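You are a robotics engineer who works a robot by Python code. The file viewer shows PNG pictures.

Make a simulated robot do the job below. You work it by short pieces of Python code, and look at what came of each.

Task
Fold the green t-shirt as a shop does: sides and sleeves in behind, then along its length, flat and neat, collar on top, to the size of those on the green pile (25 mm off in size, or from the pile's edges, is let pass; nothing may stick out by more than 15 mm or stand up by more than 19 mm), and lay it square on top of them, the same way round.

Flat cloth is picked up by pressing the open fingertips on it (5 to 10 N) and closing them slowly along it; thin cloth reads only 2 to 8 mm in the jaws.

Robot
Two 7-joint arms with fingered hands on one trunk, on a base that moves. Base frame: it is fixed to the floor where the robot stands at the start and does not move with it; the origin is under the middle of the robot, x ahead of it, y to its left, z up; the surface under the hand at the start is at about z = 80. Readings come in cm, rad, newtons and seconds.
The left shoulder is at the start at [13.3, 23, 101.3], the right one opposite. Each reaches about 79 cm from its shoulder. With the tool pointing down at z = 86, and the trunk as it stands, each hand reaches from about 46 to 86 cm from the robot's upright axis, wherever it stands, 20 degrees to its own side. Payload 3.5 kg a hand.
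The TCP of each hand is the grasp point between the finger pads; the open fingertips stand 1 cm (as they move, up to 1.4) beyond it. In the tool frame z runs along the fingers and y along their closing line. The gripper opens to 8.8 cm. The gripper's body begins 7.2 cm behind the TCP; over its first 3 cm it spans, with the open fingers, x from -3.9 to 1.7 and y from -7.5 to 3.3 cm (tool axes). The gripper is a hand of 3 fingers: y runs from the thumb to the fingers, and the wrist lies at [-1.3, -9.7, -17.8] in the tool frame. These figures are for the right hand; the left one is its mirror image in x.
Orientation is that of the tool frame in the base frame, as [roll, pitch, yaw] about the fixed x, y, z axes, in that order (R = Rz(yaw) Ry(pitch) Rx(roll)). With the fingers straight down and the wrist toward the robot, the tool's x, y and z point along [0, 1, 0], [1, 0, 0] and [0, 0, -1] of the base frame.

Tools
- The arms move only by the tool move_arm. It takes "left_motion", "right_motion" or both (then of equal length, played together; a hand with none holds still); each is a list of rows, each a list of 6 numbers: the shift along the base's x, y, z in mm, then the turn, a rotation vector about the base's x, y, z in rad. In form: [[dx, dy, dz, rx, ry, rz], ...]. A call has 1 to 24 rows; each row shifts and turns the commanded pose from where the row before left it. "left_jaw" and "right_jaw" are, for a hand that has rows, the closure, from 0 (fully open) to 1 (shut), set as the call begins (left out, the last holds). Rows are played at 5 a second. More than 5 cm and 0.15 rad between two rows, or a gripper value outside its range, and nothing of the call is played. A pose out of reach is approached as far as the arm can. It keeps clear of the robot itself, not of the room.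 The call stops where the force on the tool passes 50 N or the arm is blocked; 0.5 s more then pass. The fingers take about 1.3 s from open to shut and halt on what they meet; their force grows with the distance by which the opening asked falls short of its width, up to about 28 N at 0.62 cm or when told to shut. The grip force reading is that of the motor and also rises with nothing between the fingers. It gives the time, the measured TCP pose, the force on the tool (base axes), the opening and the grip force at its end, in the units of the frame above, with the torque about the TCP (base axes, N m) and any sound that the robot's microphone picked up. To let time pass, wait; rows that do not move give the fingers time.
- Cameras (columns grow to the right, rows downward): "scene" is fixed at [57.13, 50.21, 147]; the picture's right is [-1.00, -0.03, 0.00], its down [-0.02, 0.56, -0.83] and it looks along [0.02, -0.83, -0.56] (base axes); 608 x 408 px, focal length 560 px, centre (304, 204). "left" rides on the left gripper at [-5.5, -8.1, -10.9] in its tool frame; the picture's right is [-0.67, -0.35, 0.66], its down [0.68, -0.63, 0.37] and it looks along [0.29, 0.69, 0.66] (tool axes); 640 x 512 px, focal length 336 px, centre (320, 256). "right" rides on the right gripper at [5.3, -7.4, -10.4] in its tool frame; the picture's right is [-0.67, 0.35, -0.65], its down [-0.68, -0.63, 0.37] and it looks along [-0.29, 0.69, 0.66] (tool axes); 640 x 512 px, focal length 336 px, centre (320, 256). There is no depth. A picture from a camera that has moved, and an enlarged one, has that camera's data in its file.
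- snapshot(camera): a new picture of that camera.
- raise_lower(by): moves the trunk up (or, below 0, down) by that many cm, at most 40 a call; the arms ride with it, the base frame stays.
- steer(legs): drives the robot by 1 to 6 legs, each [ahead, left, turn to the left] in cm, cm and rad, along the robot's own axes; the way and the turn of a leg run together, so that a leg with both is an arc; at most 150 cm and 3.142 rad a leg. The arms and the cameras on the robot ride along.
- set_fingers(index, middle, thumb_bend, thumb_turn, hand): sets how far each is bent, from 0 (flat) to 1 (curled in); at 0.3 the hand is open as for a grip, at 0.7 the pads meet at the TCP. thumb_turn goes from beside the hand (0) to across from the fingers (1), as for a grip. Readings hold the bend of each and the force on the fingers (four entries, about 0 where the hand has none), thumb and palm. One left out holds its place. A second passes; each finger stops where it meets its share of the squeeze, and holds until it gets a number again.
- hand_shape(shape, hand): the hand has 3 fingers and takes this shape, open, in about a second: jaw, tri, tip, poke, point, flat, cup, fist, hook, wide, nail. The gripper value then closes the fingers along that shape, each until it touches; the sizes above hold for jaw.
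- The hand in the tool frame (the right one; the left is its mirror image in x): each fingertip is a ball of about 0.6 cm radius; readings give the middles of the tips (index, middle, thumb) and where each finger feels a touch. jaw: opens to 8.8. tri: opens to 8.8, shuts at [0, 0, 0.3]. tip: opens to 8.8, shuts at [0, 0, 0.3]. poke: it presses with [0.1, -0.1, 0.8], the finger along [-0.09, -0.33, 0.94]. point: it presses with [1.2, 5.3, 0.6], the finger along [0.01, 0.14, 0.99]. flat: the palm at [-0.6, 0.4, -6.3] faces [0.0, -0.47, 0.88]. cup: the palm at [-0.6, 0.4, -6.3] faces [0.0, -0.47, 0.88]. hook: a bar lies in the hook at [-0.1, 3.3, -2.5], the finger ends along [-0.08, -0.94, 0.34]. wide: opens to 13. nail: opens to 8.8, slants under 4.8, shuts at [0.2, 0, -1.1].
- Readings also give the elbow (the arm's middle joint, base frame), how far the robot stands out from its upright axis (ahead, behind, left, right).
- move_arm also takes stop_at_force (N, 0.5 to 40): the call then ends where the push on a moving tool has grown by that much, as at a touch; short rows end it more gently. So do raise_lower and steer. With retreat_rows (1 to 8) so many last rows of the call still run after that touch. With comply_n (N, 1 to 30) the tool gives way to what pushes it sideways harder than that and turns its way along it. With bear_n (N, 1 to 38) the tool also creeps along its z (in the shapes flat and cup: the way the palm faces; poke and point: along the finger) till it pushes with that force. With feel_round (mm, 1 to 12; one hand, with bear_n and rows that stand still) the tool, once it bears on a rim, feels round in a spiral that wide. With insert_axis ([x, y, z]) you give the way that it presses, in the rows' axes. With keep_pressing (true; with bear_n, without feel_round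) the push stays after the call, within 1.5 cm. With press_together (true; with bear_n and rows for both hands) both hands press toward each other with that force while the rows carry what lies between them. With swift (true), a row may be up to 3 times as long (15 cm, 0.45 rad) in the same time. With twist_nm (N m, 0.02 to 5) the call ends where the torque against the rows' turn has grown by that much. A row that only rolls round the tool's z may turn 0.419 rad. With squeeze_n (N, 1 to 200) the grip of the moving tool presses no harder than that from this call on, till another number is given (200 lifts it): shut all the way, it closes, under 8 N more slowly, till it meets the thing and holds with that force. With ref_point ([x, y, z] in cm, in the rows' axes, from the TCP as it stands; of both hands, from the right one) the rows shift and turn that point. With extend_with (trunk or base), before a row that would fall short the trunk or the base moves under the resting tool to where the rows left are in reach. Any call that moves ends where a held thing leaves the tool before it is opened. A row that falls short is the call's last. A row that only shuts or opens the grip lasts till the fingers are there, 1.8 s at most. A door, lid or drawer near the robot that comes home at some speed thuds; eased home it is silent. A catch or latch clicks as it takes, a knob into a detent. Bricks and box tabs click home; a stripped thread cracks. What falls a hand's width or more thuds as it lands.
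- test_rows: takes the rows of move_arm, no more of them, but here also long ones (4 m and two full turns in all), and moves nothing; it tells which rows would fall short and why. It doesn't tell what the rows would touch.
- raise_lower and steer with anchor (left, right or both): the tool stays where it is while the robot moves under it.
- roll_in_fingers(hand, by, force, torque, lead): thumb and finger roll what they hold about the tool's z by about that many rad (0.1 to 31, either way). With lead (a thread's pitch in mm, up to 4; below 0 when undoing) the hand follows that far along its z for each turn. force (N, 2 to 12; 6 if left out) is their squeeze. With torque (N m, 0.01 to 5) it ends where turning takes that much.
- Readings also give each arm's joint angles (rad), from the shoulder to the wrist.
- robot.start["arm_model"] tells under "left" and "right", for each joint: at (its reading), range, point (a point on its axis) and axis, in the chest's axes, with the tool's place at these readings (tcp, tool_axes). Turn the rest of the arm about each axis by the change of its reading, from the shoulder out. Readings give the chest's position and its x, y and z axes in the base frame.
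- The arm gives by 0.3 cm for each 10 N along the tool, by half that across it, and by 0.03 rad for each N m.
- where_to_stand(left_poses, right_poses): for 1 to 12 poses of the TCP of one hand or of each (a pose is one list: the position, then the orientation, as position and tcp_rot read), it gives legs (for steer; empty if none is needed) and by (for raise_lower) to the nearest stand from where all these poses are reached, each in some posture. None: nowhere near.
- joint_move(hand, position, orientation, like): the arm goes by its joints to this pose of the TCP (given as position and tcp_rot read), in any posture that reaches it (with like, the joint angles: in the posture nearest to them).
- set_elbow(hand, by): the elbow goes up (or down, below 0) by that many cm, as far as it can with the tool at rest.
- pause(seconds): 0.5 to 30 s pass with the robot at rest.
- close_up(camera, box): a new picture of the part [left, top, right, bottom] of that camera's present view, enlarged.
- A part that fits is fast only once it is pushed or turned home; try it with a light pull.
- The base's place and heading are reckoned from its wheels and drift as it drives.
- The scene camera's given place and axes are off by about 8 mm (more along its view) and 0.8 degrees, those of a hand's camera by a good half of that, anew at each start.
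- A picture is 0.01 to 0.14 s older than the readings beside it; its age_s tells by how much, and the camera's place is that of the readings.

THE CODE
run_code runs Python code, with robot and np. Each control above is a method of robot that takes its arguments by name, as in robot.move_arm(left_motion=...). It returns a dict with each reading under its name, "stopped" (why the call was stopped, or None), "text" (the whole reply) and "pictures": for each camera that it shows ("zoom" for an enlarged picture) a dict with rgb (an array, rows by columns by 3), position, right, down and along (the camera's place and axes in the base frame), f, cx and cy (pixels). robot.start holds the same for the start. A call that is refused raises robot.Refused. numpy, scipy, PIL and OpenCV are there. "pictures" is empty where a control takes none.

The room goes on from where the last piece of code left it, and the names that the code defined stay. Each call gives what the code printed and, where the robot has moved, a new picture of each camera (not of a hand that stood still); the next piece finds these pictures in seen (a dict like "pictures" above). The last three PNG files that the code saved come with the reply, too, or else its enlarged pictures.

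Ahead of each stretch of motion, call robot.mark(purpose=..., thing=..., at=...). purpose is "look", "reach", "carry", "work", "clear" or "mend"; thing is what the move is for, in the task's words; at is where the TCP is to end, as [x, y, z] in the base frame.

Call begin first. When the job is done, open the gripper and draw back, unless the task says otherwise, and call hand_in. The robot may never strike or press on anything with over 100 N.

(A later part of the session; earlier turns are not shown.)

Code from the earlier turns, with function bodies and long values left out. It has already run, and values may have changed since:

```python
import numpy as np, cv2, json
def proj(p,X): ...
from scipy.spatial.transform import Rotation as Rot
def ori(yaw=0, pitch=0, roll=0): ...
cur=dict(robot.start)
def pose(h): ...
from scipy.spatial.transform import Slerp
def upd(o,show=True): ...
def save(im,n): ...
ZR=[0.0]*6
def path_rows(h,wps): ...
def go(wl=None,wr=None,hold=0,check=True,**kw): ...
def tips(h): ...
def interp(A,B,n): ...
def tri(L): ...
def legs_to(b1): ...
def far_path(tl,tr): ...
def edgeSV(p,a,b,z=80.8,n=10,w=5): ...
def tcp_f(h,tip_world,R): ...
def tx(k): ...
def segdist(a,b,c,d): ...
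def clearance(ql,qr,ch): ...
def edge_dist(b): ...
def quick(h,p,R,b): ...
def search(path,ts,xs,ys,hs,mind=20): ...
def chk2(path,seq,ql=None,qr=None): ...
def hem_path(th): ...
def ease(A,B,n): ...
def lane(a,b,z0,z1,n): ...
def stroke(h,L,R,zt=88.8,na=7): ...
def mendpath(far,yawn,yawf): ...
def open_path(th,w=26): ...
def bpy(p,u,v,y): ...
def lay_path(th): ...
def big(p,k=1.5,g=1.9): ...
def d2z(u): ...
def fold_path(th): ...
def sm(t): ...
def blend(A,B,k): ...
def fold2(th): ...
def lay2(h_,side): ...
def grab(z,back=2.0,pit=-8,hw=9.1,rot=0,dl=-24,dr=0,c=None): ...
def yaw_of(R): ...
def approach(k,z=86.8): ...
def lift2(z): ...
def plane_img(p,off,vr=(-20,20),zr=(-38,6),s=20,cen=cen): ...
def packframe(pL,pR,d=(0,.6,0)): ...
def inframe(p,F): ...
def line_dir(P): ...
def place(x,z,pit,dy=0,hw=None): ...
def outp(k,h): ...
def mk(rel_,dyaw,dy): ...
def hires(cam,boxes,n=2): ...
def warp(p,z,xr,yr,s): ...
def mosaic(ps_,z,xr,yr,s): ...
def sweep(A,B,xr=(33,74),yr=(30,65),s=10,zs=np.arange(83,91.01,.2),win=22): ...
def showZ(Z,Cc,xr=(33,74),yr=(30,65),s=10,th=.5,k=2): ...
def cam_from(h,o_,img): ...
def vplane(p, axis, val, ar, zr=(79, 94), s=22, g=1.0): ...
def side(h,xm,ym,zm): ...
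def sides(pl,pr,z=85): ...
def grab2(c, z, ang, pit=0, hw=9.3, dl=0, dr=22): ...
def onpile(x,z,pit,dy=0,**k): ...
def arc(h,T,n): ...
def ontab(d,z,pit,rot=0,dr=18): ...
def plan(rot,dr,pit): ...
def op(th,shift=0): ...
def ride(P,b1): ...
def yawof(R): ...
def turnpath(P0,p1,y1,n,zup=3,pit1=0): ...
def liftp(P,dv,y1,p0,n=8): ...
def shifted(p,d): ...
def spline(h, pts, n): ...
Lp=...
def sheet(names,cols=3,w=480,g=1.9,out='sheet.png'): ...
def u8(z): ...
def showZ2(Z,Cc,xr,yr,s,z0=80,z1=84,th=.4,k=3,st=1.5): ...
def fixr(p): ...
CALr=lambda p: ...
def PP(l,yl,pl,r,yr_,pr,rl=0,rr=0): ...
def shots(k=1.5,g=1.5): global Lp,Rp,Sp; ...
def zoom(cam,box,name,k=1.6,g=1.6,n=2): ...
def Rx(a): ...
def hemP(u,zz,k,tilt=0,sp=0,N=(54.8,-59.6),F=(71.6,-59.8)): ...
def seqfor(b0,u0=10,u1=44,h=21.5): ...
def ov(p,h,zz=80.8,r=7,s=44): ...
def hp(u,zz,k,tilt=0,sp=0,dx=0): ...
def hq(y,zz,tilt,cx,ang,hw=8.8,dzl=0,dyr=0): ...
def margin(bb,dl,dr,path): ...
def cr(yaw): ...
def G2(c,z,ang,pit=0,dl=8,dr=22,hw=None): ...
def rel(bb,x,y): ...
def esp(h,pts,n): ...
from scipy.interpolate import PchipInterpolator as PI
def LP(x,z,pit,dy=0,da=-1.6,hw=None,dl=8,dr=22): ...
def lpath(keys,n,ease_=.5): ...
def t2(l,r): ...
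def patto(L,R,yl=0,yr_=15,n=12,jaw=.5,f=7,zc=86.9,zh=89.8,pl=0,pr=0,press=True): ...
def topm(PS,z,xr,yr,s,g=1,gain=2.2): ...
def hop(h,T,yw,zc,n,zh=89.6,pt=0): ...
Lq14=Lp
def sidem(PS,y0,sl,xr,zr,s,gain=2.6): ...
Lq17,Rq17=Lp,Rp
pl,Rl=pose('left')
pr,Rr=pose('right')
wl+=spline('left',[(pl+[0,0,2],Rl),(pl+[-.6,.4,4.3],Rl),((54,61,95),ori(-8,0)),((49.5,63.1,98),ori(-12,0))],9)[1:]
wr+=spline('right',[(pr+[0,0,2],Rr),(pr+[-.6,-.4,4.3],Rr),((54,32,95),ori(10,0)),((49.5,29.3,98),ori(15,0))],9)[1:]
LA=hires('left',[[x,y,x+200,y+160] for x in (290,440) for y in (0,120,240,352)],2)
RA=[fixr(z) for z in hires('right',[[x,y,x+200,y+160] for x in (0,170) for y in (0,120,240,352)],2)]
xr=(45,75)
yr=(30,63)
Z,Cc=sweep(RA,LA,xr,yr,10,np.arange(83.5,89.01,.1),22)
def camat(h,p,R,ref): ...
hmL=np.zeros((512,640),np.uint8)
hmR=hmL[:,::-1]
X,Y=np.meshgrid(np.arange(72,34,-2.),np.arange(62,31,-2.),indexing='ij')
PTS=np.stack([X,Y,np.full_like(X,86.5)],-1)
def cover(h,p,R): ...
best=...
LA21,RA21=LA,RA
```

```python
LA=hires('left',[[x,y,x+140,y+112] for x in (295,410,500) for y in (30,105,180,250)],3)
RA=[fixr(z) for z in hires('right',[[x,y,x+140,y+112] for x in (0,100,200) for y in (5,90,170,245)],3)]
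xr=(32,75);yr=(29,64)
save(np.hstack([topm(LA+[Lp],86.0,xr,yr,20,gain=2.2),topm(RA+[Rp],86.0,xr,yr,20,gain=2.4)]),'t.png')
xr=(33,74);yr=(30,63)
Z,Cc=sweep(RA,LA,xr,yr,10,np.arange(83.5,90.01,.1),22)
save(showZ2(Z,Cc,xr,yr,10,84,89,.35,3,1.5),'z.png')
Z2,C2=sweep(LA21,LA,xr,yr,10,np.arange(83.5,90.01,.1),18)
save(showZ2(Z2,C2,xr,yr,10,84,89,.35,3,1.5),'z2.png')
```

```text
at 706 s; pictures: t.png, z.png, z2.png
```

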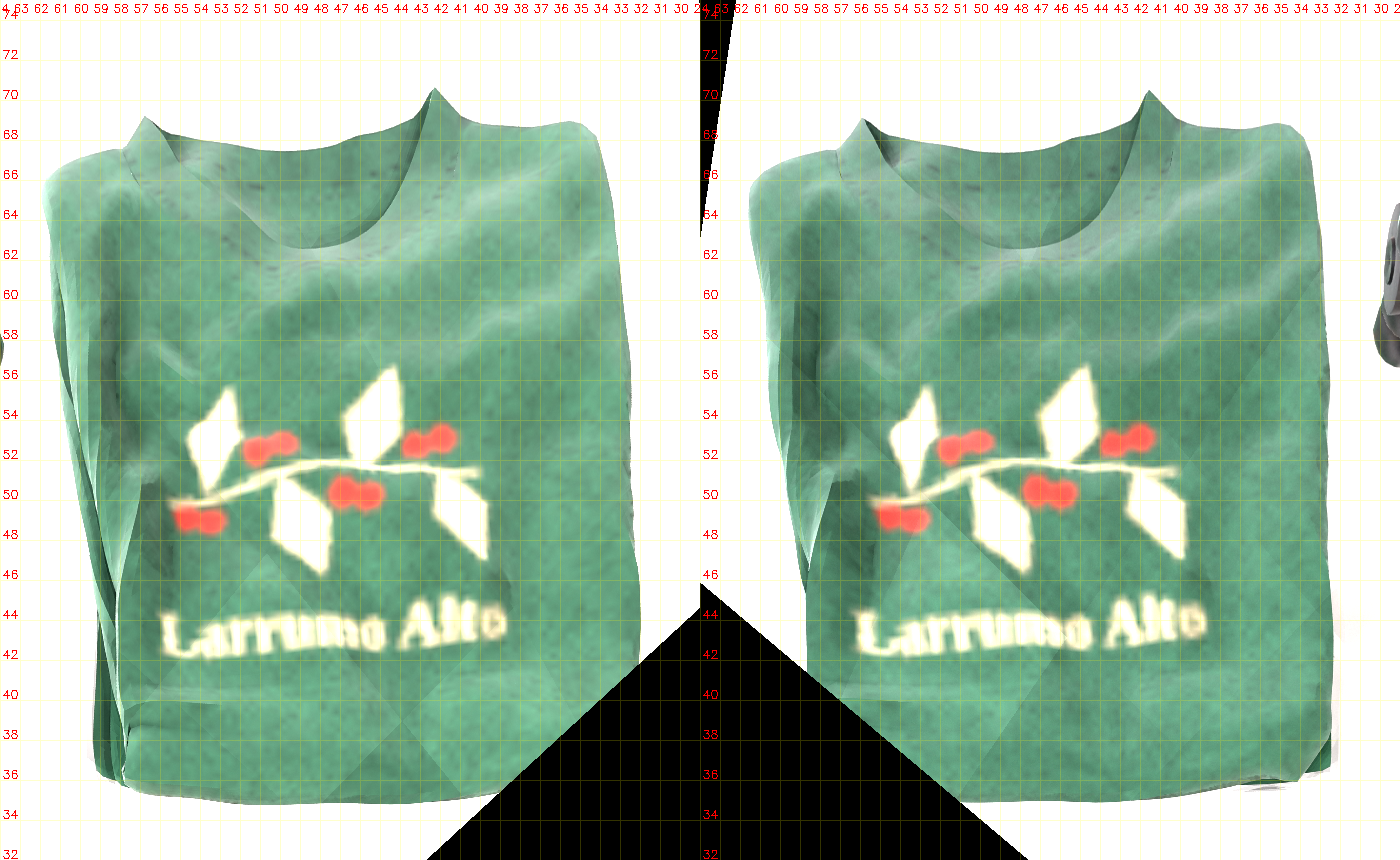

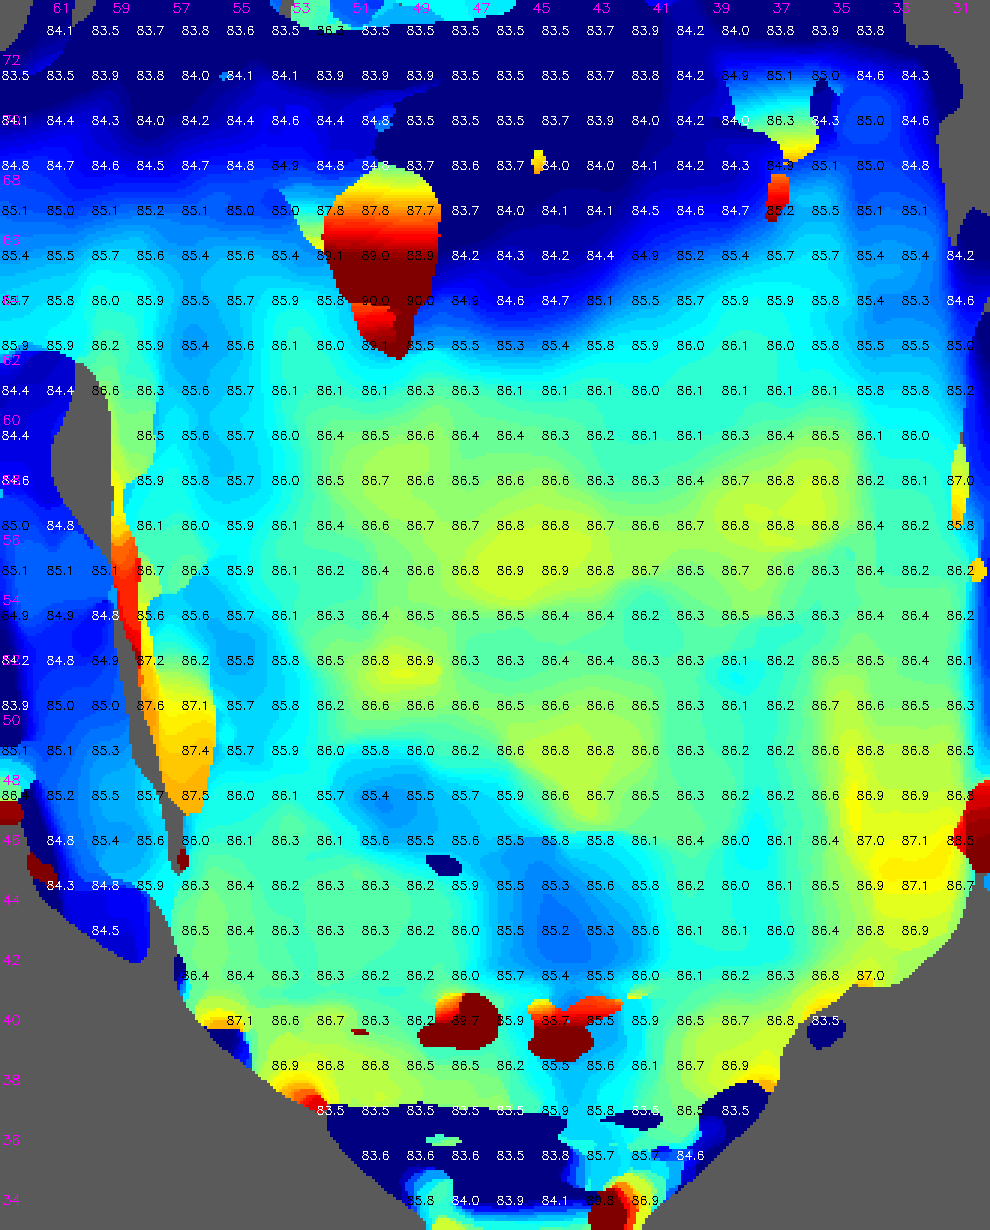

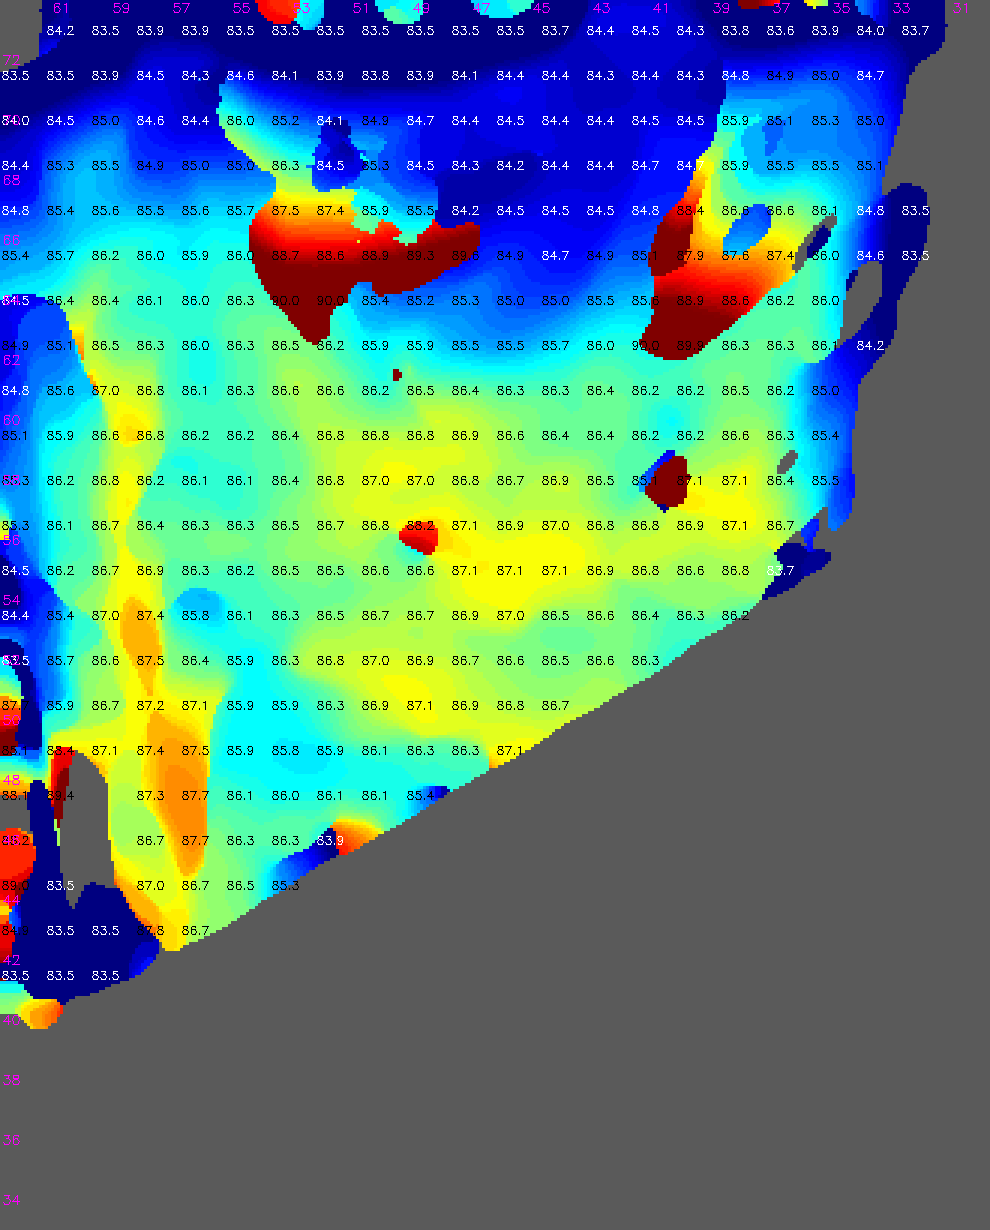

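```python
a=sidem([Lq14],35,0,(33,72),(83,91),34,2);b=sidem([Lq17],35,0,(33,72),(83,91),34,2)
save(np.vstack([a,b]),'s.png')
zoom('right',[90,200,270,344],'a.png',1.6,2.2,3);zoom('left',[370,215,540,351],'b.png',1.6,2.0,3)
xr=(33,50);yr=(29,42)
Z3,C3=sweep(RA21,RA,xr,yr,10,np.arange(83.5,90.01,.1),18)
print(np.where(C3>.4,Z3,0)[5:95:10,15:115:10].round(1))
```

```text
[[86.6 86.6 86.5 86.3 86.7 86.9  0.  84.3 84.5 84.4]
 [86.7 86.6 86.6 86.4 86.8 86.9  0.  84.5 84.6 84.3]
 [86.7 86.6 86.7  0.  86.8 86.9  0.  84.5 84.4 84.3]
 [ 0.  86.7 86.  83.8 87.1 86.8  0.  83.5 84.6 84.5]
 [ 0.   0.   0.   0.   0.  86.7  0.  83.8 84.9 84.8]
 [ 0.   0.   0.   0.   0.  86.6 86.6 84.2 85.1 85. ]
 [ 0.   0.   0.   0.   0.   0.   0.  86.1 85.2 84.9]
 [ 0.   0.   0.   0.   0.   0.   0.   0.  85.1 85. ]
 [ 0.   0.   0.   0.   0.   0.   0.   0.   0.   0. ]]
at 706 s; pictures: s.png, a.png, b.png
```

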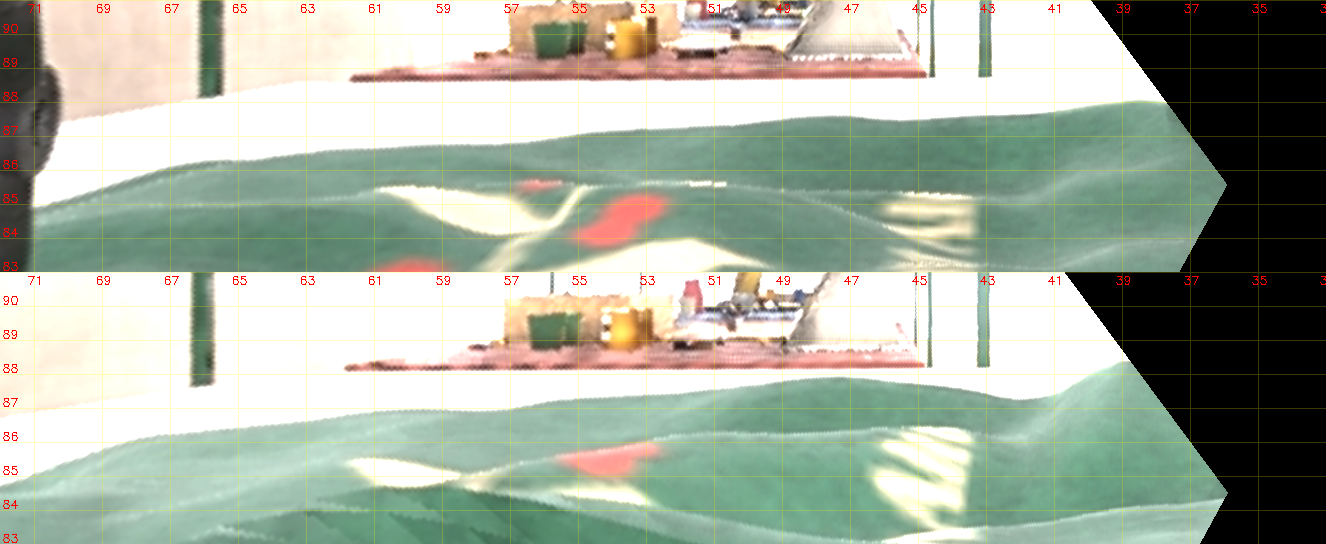

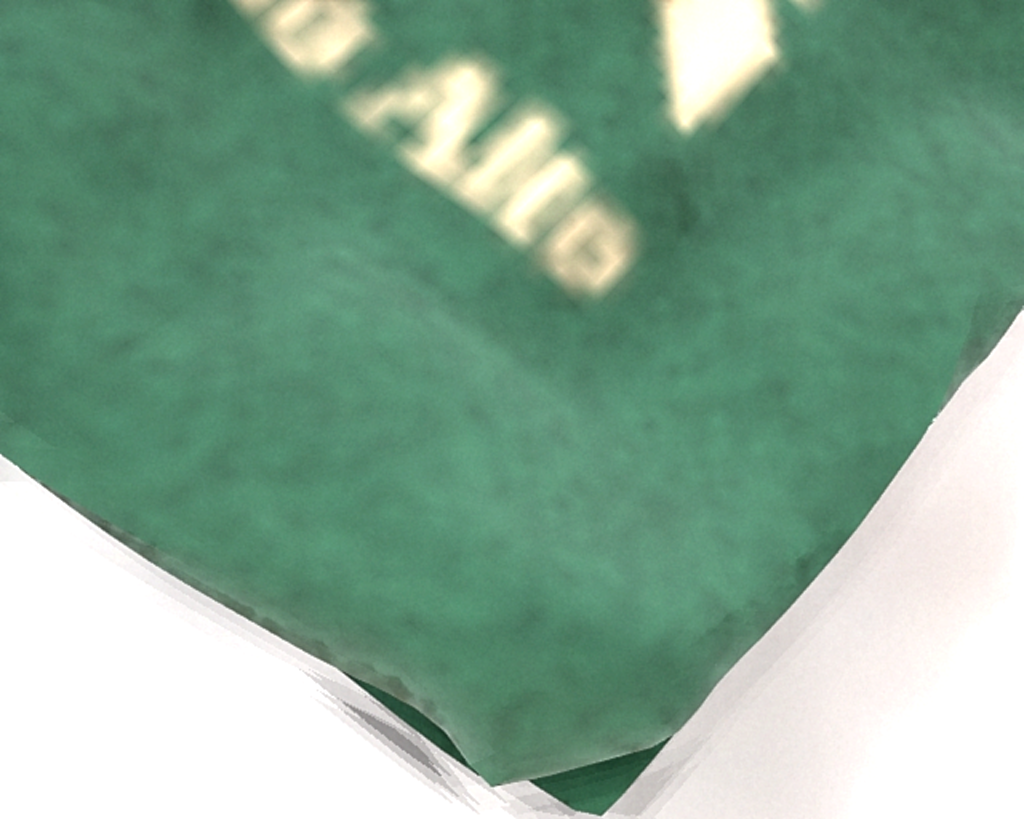

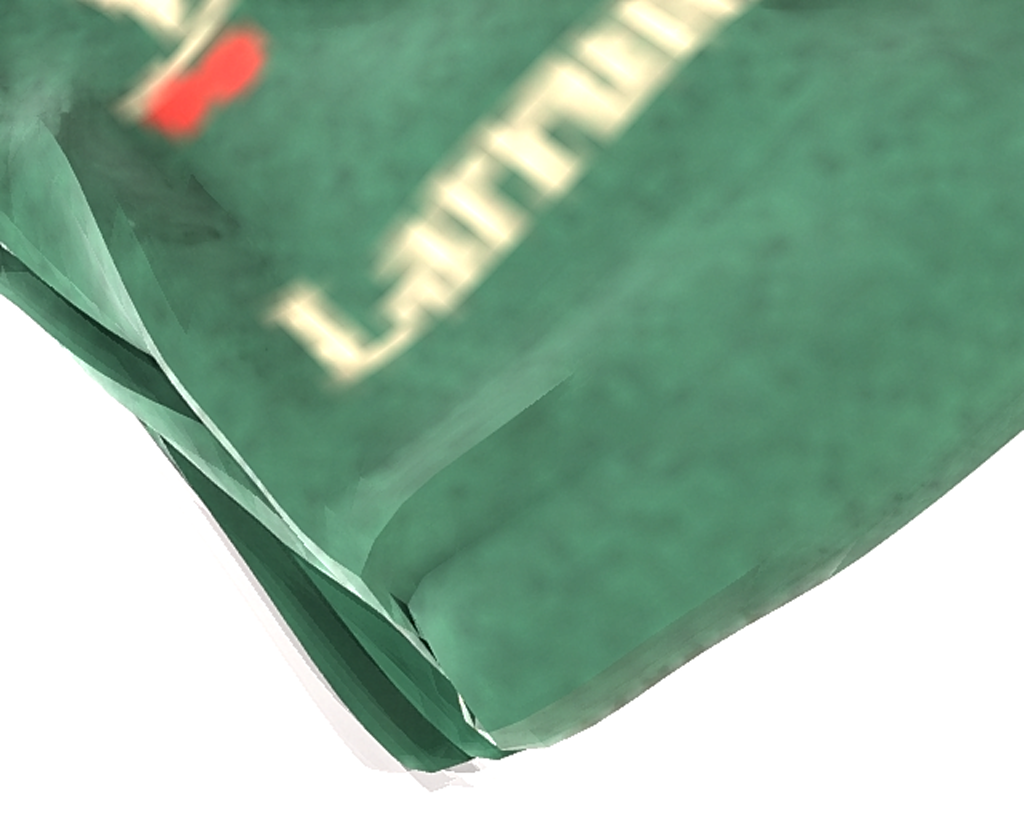

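```python
RL_,RR_=ori(13,0),ori(-4,0)
wl=spline('left',[((44,57,97),ori(8,-2)),((49.7,57.2,90.5),RL_),((50.2,57.3,88.4),RL_),((50.2,57.7,86.2),RL_)],13)
wr=spline('right',[((38.5,35,97),ori(0,-2)),((41.6,35.3,90.5),RR_),((41.8,35.3,88.4),RR_),((41.8,35.2,86.2),RR_)],13)
robot.mark(purpose='reach',thing='green t-shirt',at=[46,46.5,86.2])
go(wl,wr,left_jaw=.37,right_jaw=.34)
robot.mark(purpose='work',thing='green t-shirt',at=[46,46.5,85.7])
upd(robot.move_arm(left_motion=[ZR]*8,right_motion=[ZR]*8,bear_n=9))
print(tips('left').round(2),tips('right').round(2))
```

```text
t 708.8 stopped None base [-6.18, 44.45, 0.05]
  left [50.13, 57.71, 86.3] [3.14, -0.002, 1.796] F [-2.7, 3.5, 2.0] gap 5.6 grip 0.1 q [1.115, 0.599, -1.243, 1.461, 0.965, -1.461, 1.838]
  right [41.75, 35.27, 86.26] [-3.14, 0.005, 1.501] F [-1.2, -0.6, 1.7] gap 5.74 grip 9.1 q [0.77, 0.644, -0.988, 1.885, 0.867, -1.801, 1.876]
t 710.6 stopped None base [-6.18, 44.45, 0.05]
  left [50.15, 57.73, 85.79] [3.138, -0.002, 1.796] F [-2.4, 4.1, 8.1] gap 5.59 grip 0.0 q [1.108, 0.588, -1.246, 1.443, 0.948, -1.445, 1.831]
  right [41.78, 35.25, 85.7] [3.138, 0.003, 1.501] F [0.2, 0.1, 8.2] gap 3.57 grip 0.9 q [0.764, 0.641, -0.995, 1.869, 0.843, -1.775, 1.868]
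[[53.56 58.04 85.49]
 [53.32 59.38 85.38]
 [46.82 56.92 85.43]] [[44.11 35.56 85.39]
 [43.98 34.19 85.4 ]
 [39.34 35.35 85.48]]
at 711 s; pictures: scene, right, left
```

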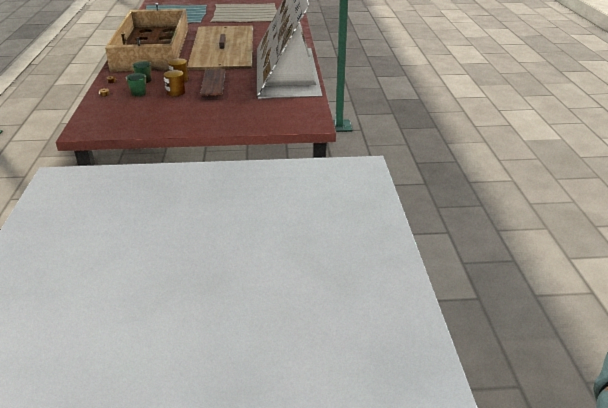

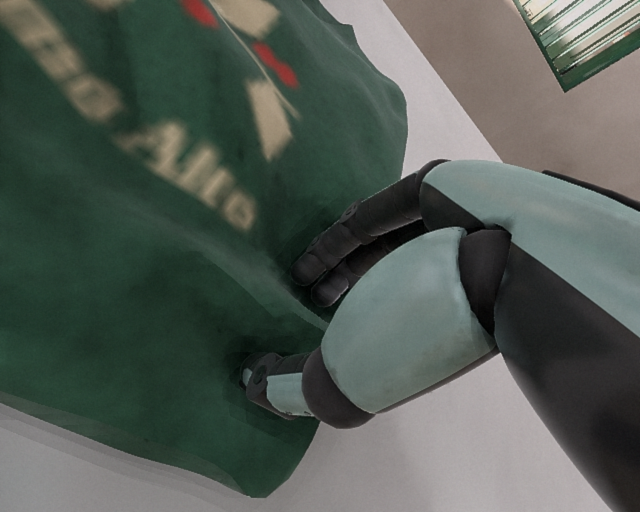

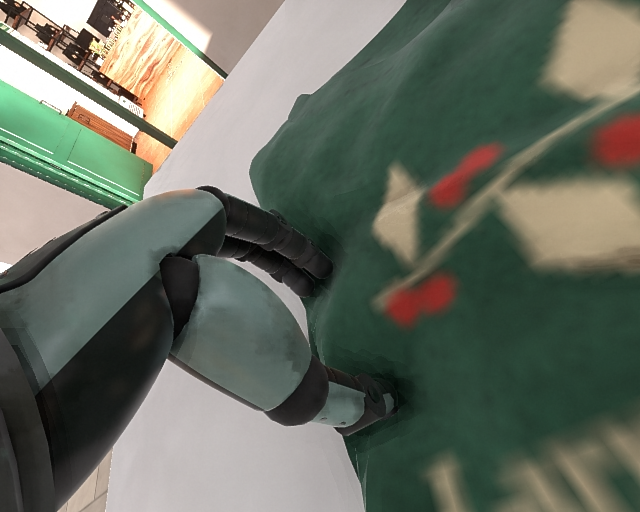

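```python
shots();Rq23=Rp
robot.mark(purpose='mend',thing='green t-shirt',at=[41.8,35.25,85.8])
upd(robot.move_arm(right_motion=[[0,0,.5,0,0,0]]*2+[ZR]*2,right_jaw=.33))
print(tips('left').round(2),tips('right').round(2))
shots();Rq24=Rp
xr=(32,54);yr=(29,48)
save(np.hstack([topm([Rq23],86,xr,yr,30,gain=2.5),topm([Rq24],86,xr,yr,30,gain=2.5)]),'b.png')
```

```text
t 712.5 stopped None base [-6.17, 44.45, 0.05]
  left [50.16, 57.73, 85.79] [3.138, -0.002, 1.794] F [-2.1, 4.3, 7.3] gap 5.55 grip 0.1 q [1.108, 0.588, -1.246, 1.442, 0.949, -1.445, 1.831]
  right [41.69, 35.29, 85.71] [3.14, 0.003, 1.501] F [-1.2, -0.1, 6.6] gap 4.29 grip 4.0 q [0.763, 0.641, -0.995, 1.873, 0.843, -1.778, 1.869]
[[53.51 58.03 85.55]
 [53.2  59.33 85.46]
 [46.83 56.92 85.43]] [[44.26 35.5  85.36]
 [44.77 34.16 85.47]
 [39.23 35.51 85.48]]
at 713 s; pictures: scene, b.png
```

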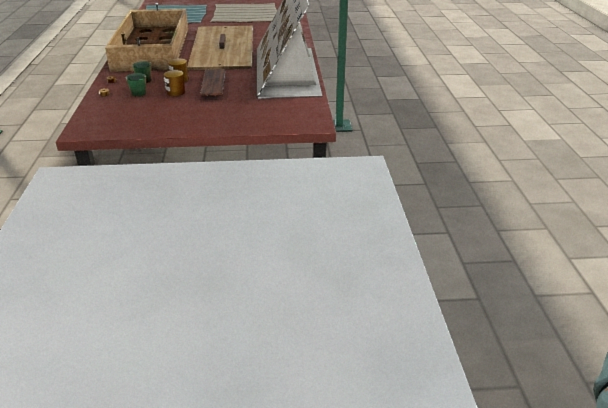

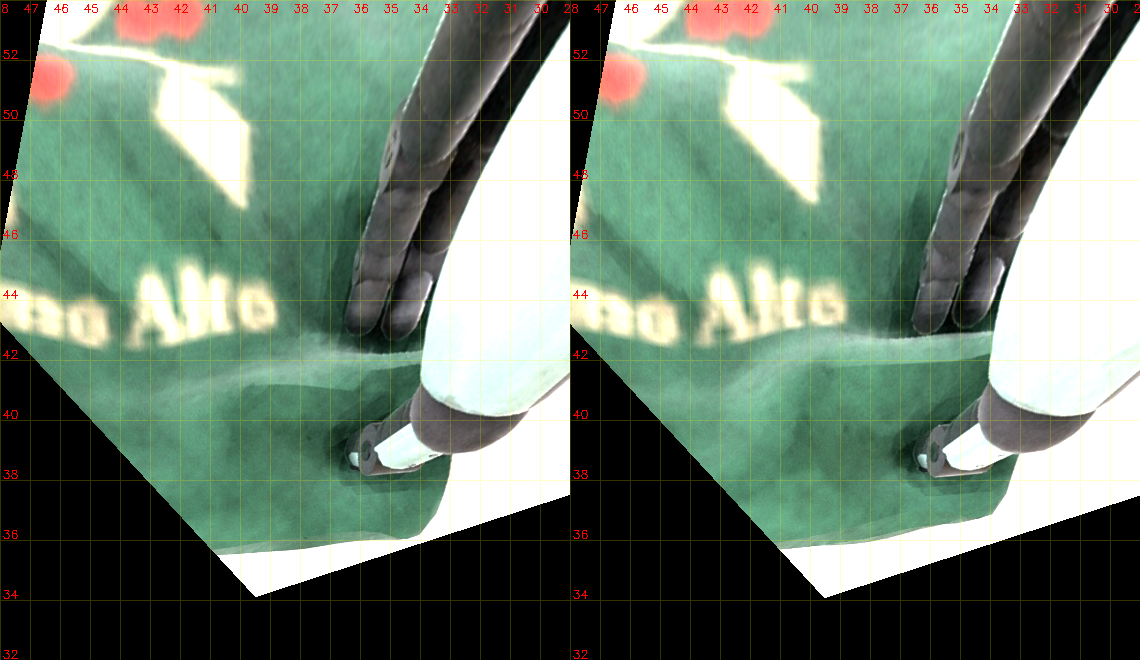

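```python
robot.mark(purpose='mend',thing='green t-shirt',at=[41.8,35.25,85.95])
upd(robot.move_arm(right_motion=[[0,0,1.3,0,0,0]]*2+[ZR]*2,right_jaw=.24))
print(tips('right').round(2))
shots();Rq25=Rp
xr=(32,54);yr=(29,48)
save(np.hstack([topm([Rq24],86,xr,yr,30,gain=2.5),topm([Rq25],86,xr,yr,30,gain=2.5)]),'b.png')
```

```text
t 714.5 stopped None base [-6.18, 44.45, 0.05]
  left [50.18, 57.75, 85.78] [3.138, -0.002, 1.794] F [-2.7, 4.8, 7.8] gap 5.55 grip 0.0 q [1.108, 0.59, -1.246, 1.443, 0.949, -1.445, 1.831]
  right [41.76, 35.18, 85.82] [3.14, 0.003, 1.501] F [-1.0, 0.1, 3.4] gap 6.55 grip 14.0 q [0.763, 0.642, -0.991, 1.874, 0.848, -1.782, 1.868]
[[45.35 35.49 85.39]
 [45.33 34.05 85.44]
 [38.57 35.36 85.44]]
at 715 s; pictures: scene, right, b.png
```

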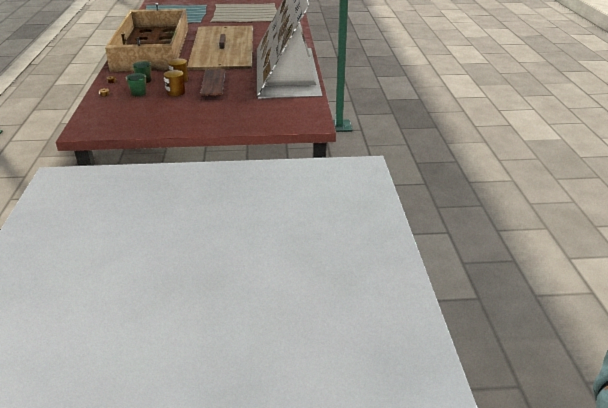

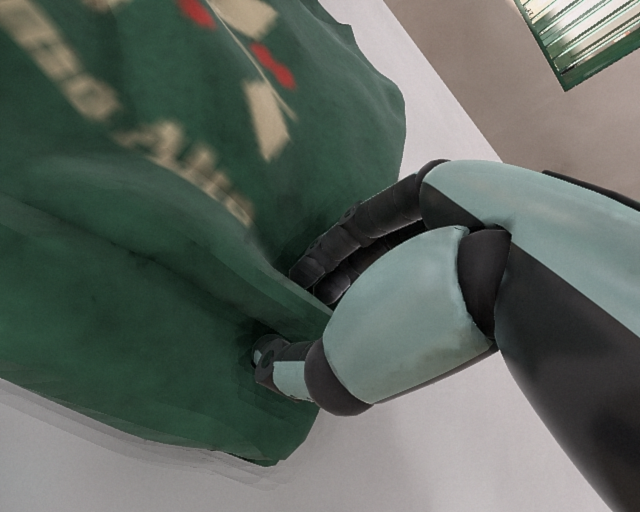

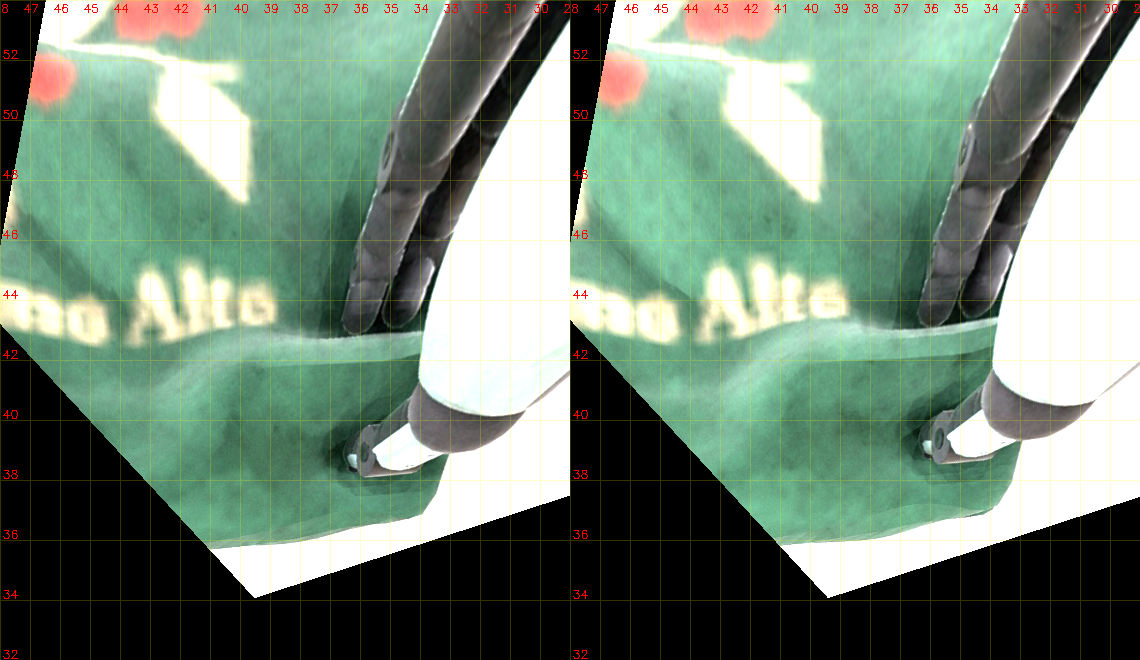

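```python
print({k:v for k,v in cur.items() if k.startswith('right') and k not in('right_joint angles',)})
r=robot.snapshot(camera='right');print([k for k in r.keys()]);print(r['text'][:1500])
save(big(Rp,1.6,2.2),'r.png')
```

```text
{'right_position': [41.76, 35.18, 85.82], 'right_tcp_rot': [3.14, 0.003, 1.501], 'right_force': [-1.0, 0.1, 3.4], 'right_moment': [0.02, -0.17, -0.06], 'right_finger_gap': 6.55, 'right_grip_force': 14.0, 'right_shape': 'jaw', 'right_bend': [0.43, 0.43, 0.4, 0.99], 'right_finger forces': [0.0, 0.0, 0.0, 0.0, 0.1, 0.0], 'right_fingertips': [[0.56, 3.56, 0.43], [-0.88, 3.64, 0.39], [-0.04, -3.2, 0.38]], 'right_elbow': [20.3, 8.3, 103.4], "right joints allow a turn about the tool's z of": [1.222, -5.236], 'right_mean force': [-1.77, 0.33, 2.05], 'right_touch': [None, [-1.24, 2.67, 0.89], None], 'right hand out of reach, approached as far as the arm can': 'row 1', 'right_still pressing with': 6}
['stopped', 'text', 'taken', 'pictures']
taken
at 716 s; pictures: r.png
```

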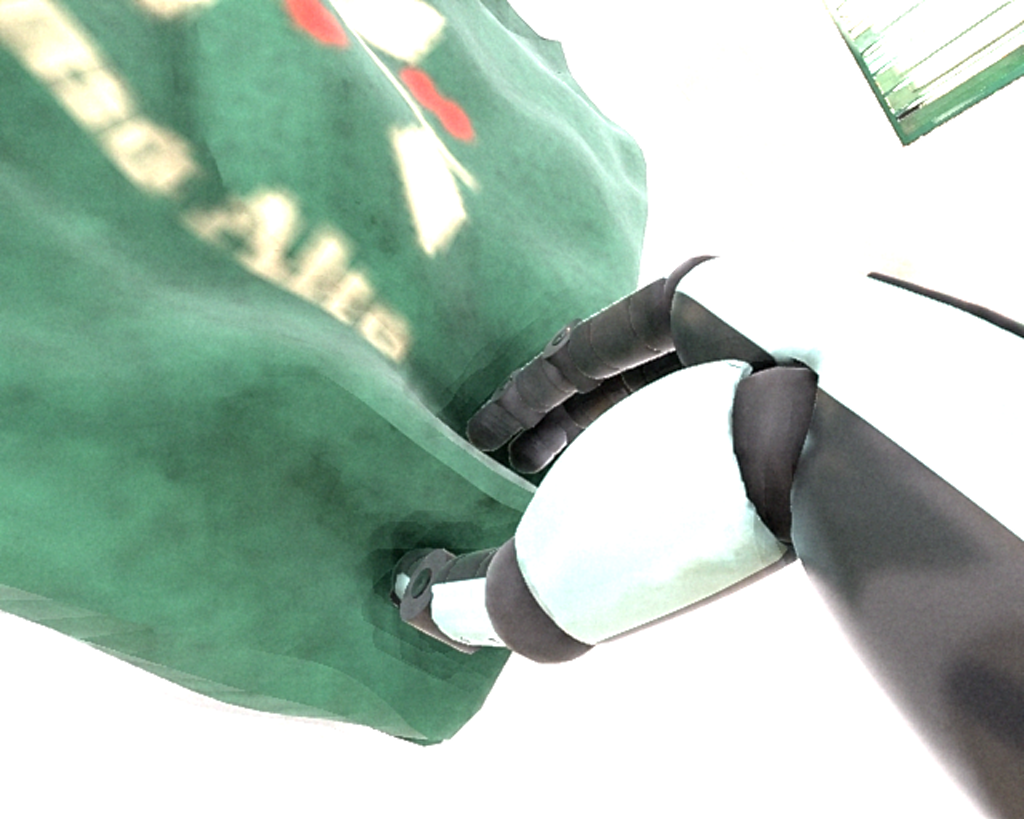

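```python
pl,Rl=pose('left');pr,Rr=pose('right')
ok=None
for (x,z,pt) in ((28,102,0),(29,103,0),(30,104,0),(31,106,0)):
    PL=((x,56,z),ori(0,pt));PR=((x,35.5,z),ori(0,pt))
    wl=[(pl+[0,0,d],Rl) for d in (.2,.8,2,3.5)]+[w for w in interp((pl+[0,0,3.5],Rl),PL,1)][:0] if False else None
    def away(p,R,P):
        ws=[(p+[0,0,d],R) for d in (.15,.7,1.9,3.5)]
        K=np.array([p+[0,0,3.5],p+[-1.5,0,6.5],.5*(p+np.array(P[0]))+[0,0,3.5],P[0]],float);d=np.r_[0,np.cumsum(np.linalg.norm(np.diff(K,axis=0),axis=1))]
        f=PI(d,K);sl=Slerp([0,1],Rot.from_matrix([R,P[1]]))
        return ws+[(f(t*d[-1]),sl(t).as_matrix()) for t in (.08,.19,.32,.46,.6,.74,.86,.95,1)]
    wl=away(pl,Rl,PL);wr=away(pr,Rr,PR)
    t=robot.test_rows(left_motion=path_rows('left',wl),right_motion=path_rows('right',wr))['text'];print(x,z,t[:150].split('\n')[0])
    if 'fall short' not in t: ok=(wl,wr,PL,PR);break
a=cover('left',*ok[2]);b=cover('right',*ok[3])
for i in range(0,len(X),2): print('  %d '%X[i,0]+''.join('B' if p and q else 'l' if p else 'r' if q else '.' for p,q in zip(a[i],b[i])))
robot.mark(purpose='clear',thing='green t-shirt',at=[ok[2][0][0],46,ok[2][0][2]])
r=go(ok[0],ok[1],right_jaw=0,squeeze_n=200)
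shots();Lq26,Rq26=Lp,Rp;print(Lp['position'],Rp['position'])
```

```text
28 102 right hand would fall short: row 13 (row 13: joint 4 at its end (1 is at the shoulder); short by 0.9 cm and 0.0 rad; the last pose is in reach with th
29 103 every row is in reach
  72 llBBBBBBBBBBBBBB
  68 lBBBBBBBBBBBBBBB
  64 lBBBBBBBBBBBBBBB
  60 lBBBBBBBBBBBBBBB
  56 lBBBBBBBBBBBBBBB
  52 rBBBBBBBBBBBBBBB
  48 BBBBBBBBBBBBBBBB
  44 BBBBBBBBBBBBBBBB
  40 llBBBBBBBBBBBBBB
  36 llllBBBBBBBBBBrr
t 720.0 stopped None base [-6.19, 44.46, 0.05]
  left [28.96, 56.0, 102.67] [-3.136, 0.003, 1.576] F [-3.2, 3.3, -0.1] gap 5.53 grip 0.0 q [1.339, 0.934, -1.21, 2.498, 1.571, -2.103, 2.454]
  right [29.02, 35.46, 102.91] [-3.138, 0.0, 1.571] F [-0.6, 0.5, -0.6] gap 8.06 grip 0.1 q [2.501, 0.639, -2.361, 2.515, 1.162, -1.011, 2.859]
[ 20.98539744  50.29707401 113.8698899 ] [ 21.84667009  40.32070253 113.10634521]
at 720 s; pictures: scene, right, left
```

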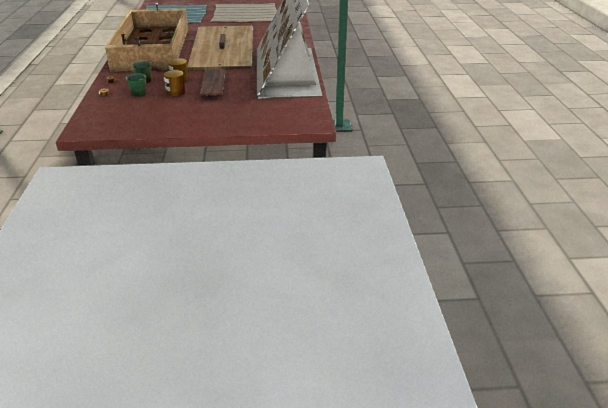

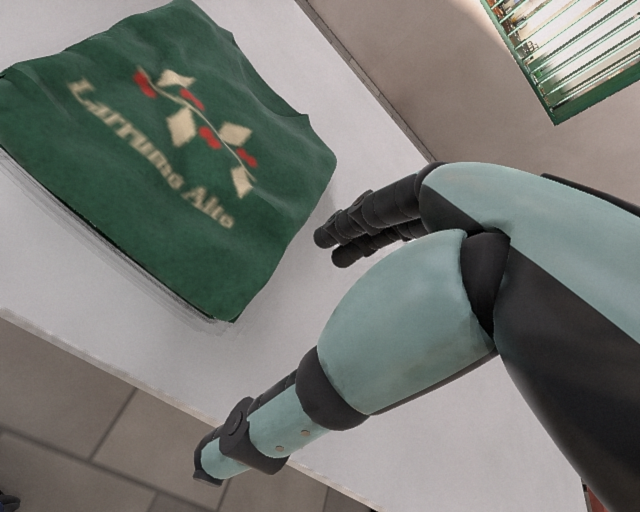

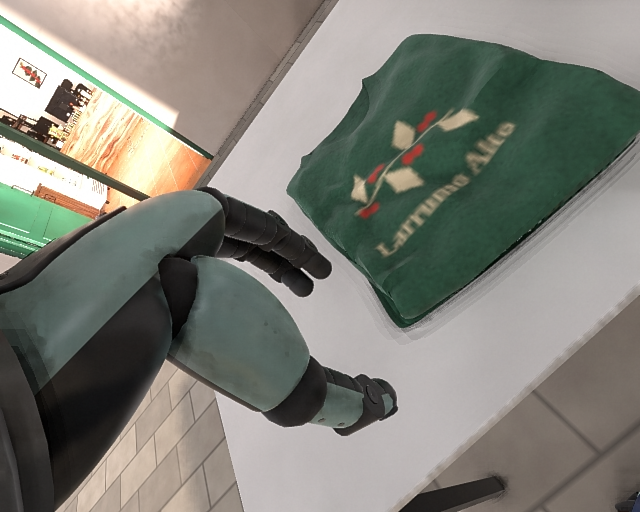

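```python
LA22,RA22=LA,RA
LA=hires('left',[[x,y,x+140,y+112] for x in (280,390,500) for y in (20,95,165,230)],3)
RA=[fixr(z) for z in hires('right',[[x,y,x+140,y+112] for x in (0,105,210) for y in (0,75,150,225)],3)]
xr=(32,75);yr=(29,64)
save(np.hstack([topm(LA+[Lp],86.0,xr,yr,20,gain=2.2),topm(RA+[Rp],86.0,xr,yr,20,gain=2.4)]),'t.png')
xr=(33,74);yr=(30,63)
Z,Cc=sweep(RA,LA,xr,yr,10,np.arange(83.5,90.01,.1),20)
save(showZ2(Z,Cc,xr,yr,10,84,89,.35,3,1.5),'z.png')
m=(Cc>.5)&(Z>85)&(Z<88.5);print(np.median(Z[100:370,40:290][m[100:370,40:290]]))
```

```text
86.39999999999984
at 732 s; pictures: t.png, z.png
```

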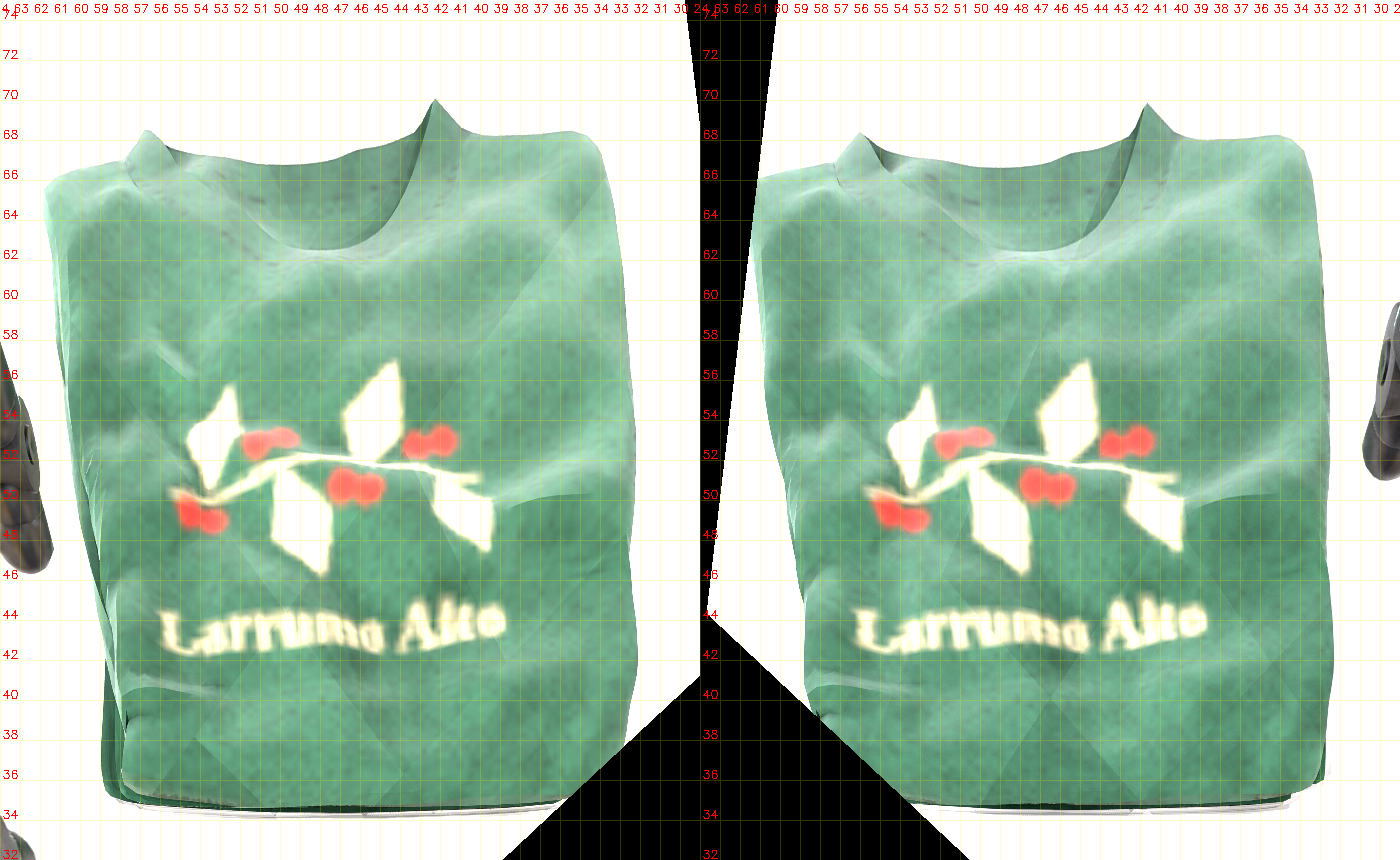

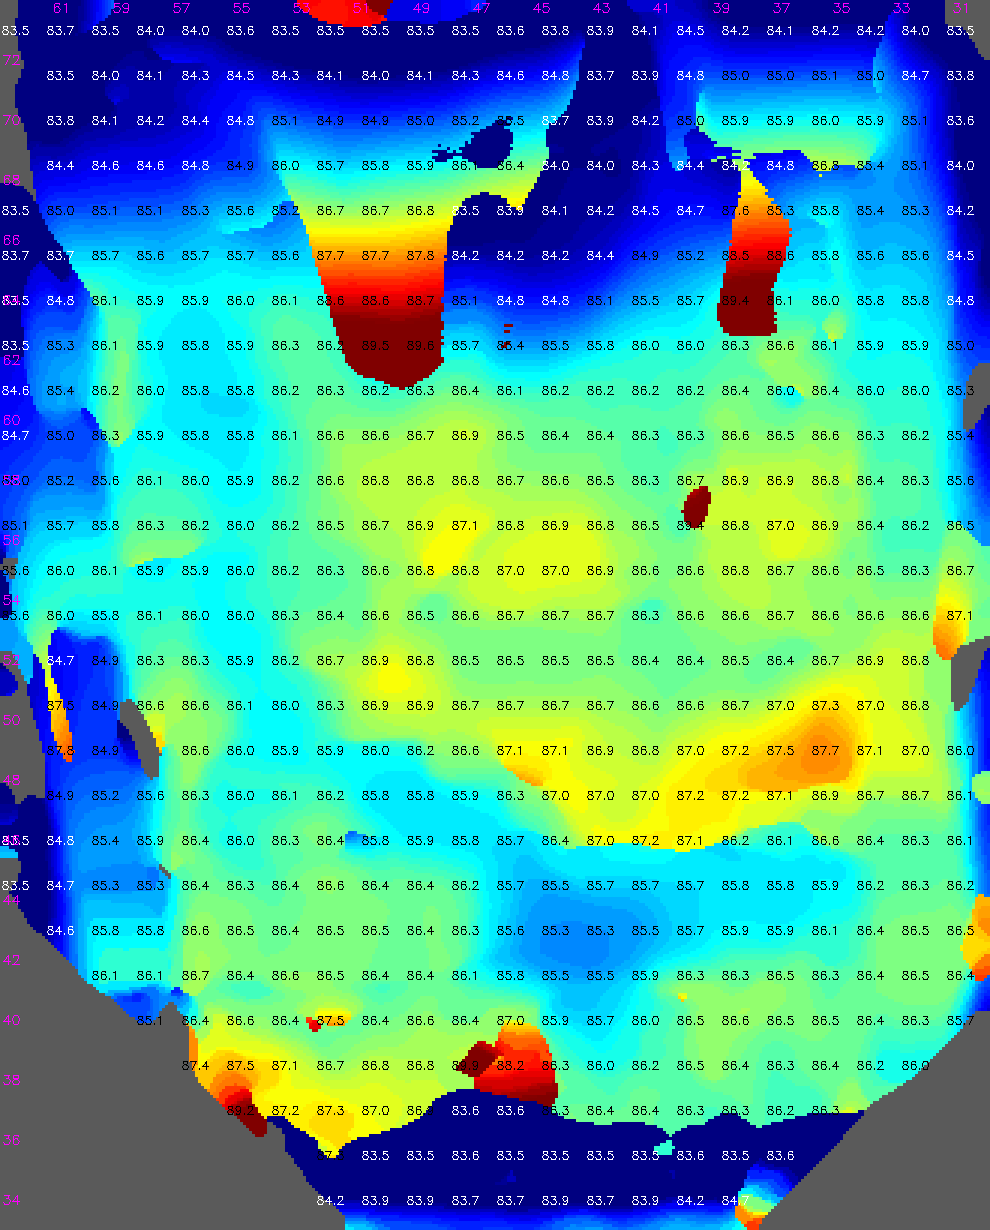

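```python
RL_,RR_=ori(3,0),ori(0,0)
wl=spline('left',[((35.5,55.3,96.5),RL_),((38.2,54.7,90.5),RL_),((38.3,54.6,88.4),RL_),((38.1,54.6,86.2),RL_)],14)
wr=spline('right',[((42,36,97),RR_),((48.7,36.4,90.5),RR_),((49.2,36.5,88.4),RR_),((48.5,36.5,86.3),RR_)],14)
robot.mark(purpose='reach',thing='green t-shirt',at=[43.3,45.5,86.2])
go(wl,wr,left_jaw=.97,right_jaw=.97)
robot.mark(purpose='work',thing='green t-shirt',at=[43.3,45.5,85.7])
upd(robot.move_arm(left_motion=[ZR]*7,right_motion=[ZR]*7,bear_n=8))
print(tips('left').round(2),tips('right').round(2))
```

```text
t 735.1 stopped None base [-6.18, 44.45, 0.05]
  left [38.08, 54.6, 86.26] [3.14, 0.002, 1.621] F [-2.3, 3.4, 1.0] gap 0.34 grip 0.0 q [1.009, 0.705, -1.316, 1.957, 0.915, -1.682, 2.049]
  right [48.43, 36.61, 86.36] [3.142, 0.003, 1.569] F [0.9, -0.5, 0.4] gap 0.53 grip 20.6 q [1.724, 0.581, -2.162, 1.611, 1.023, -0.908, 2.262]
t 736.9 stopped None base [-6.18, 44.45, 0.05]
  left [38.06, 54.62, 85.71] [3.138, 0.004, 1.621] F [-2.0, 2.8, 6.6] gap 0.17 grip 0.0 q [0.998, 0.7, -1.319, 1.939, 0.895, -1.663, 2.039]
  right [48.5, 36.67, 85.69] [3.138, 0.004, 1.569] F [1.3, 0.7, 6.6] gap 0.15 grip 0.8 q [1.702, 0.571, -2.157, 1.587, 1.009, -0.902, 2.26]
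[[38.77 54.18 85.43]
 [38.72 55.5  85.42]
 [37.25 54.61 85.36]] [[48.86 37.21 85.34]
 [48.9  35.74 85.4 ]
 [47.76 36.56 85.43]]
at 737 s; pictures: scene, right, left
```

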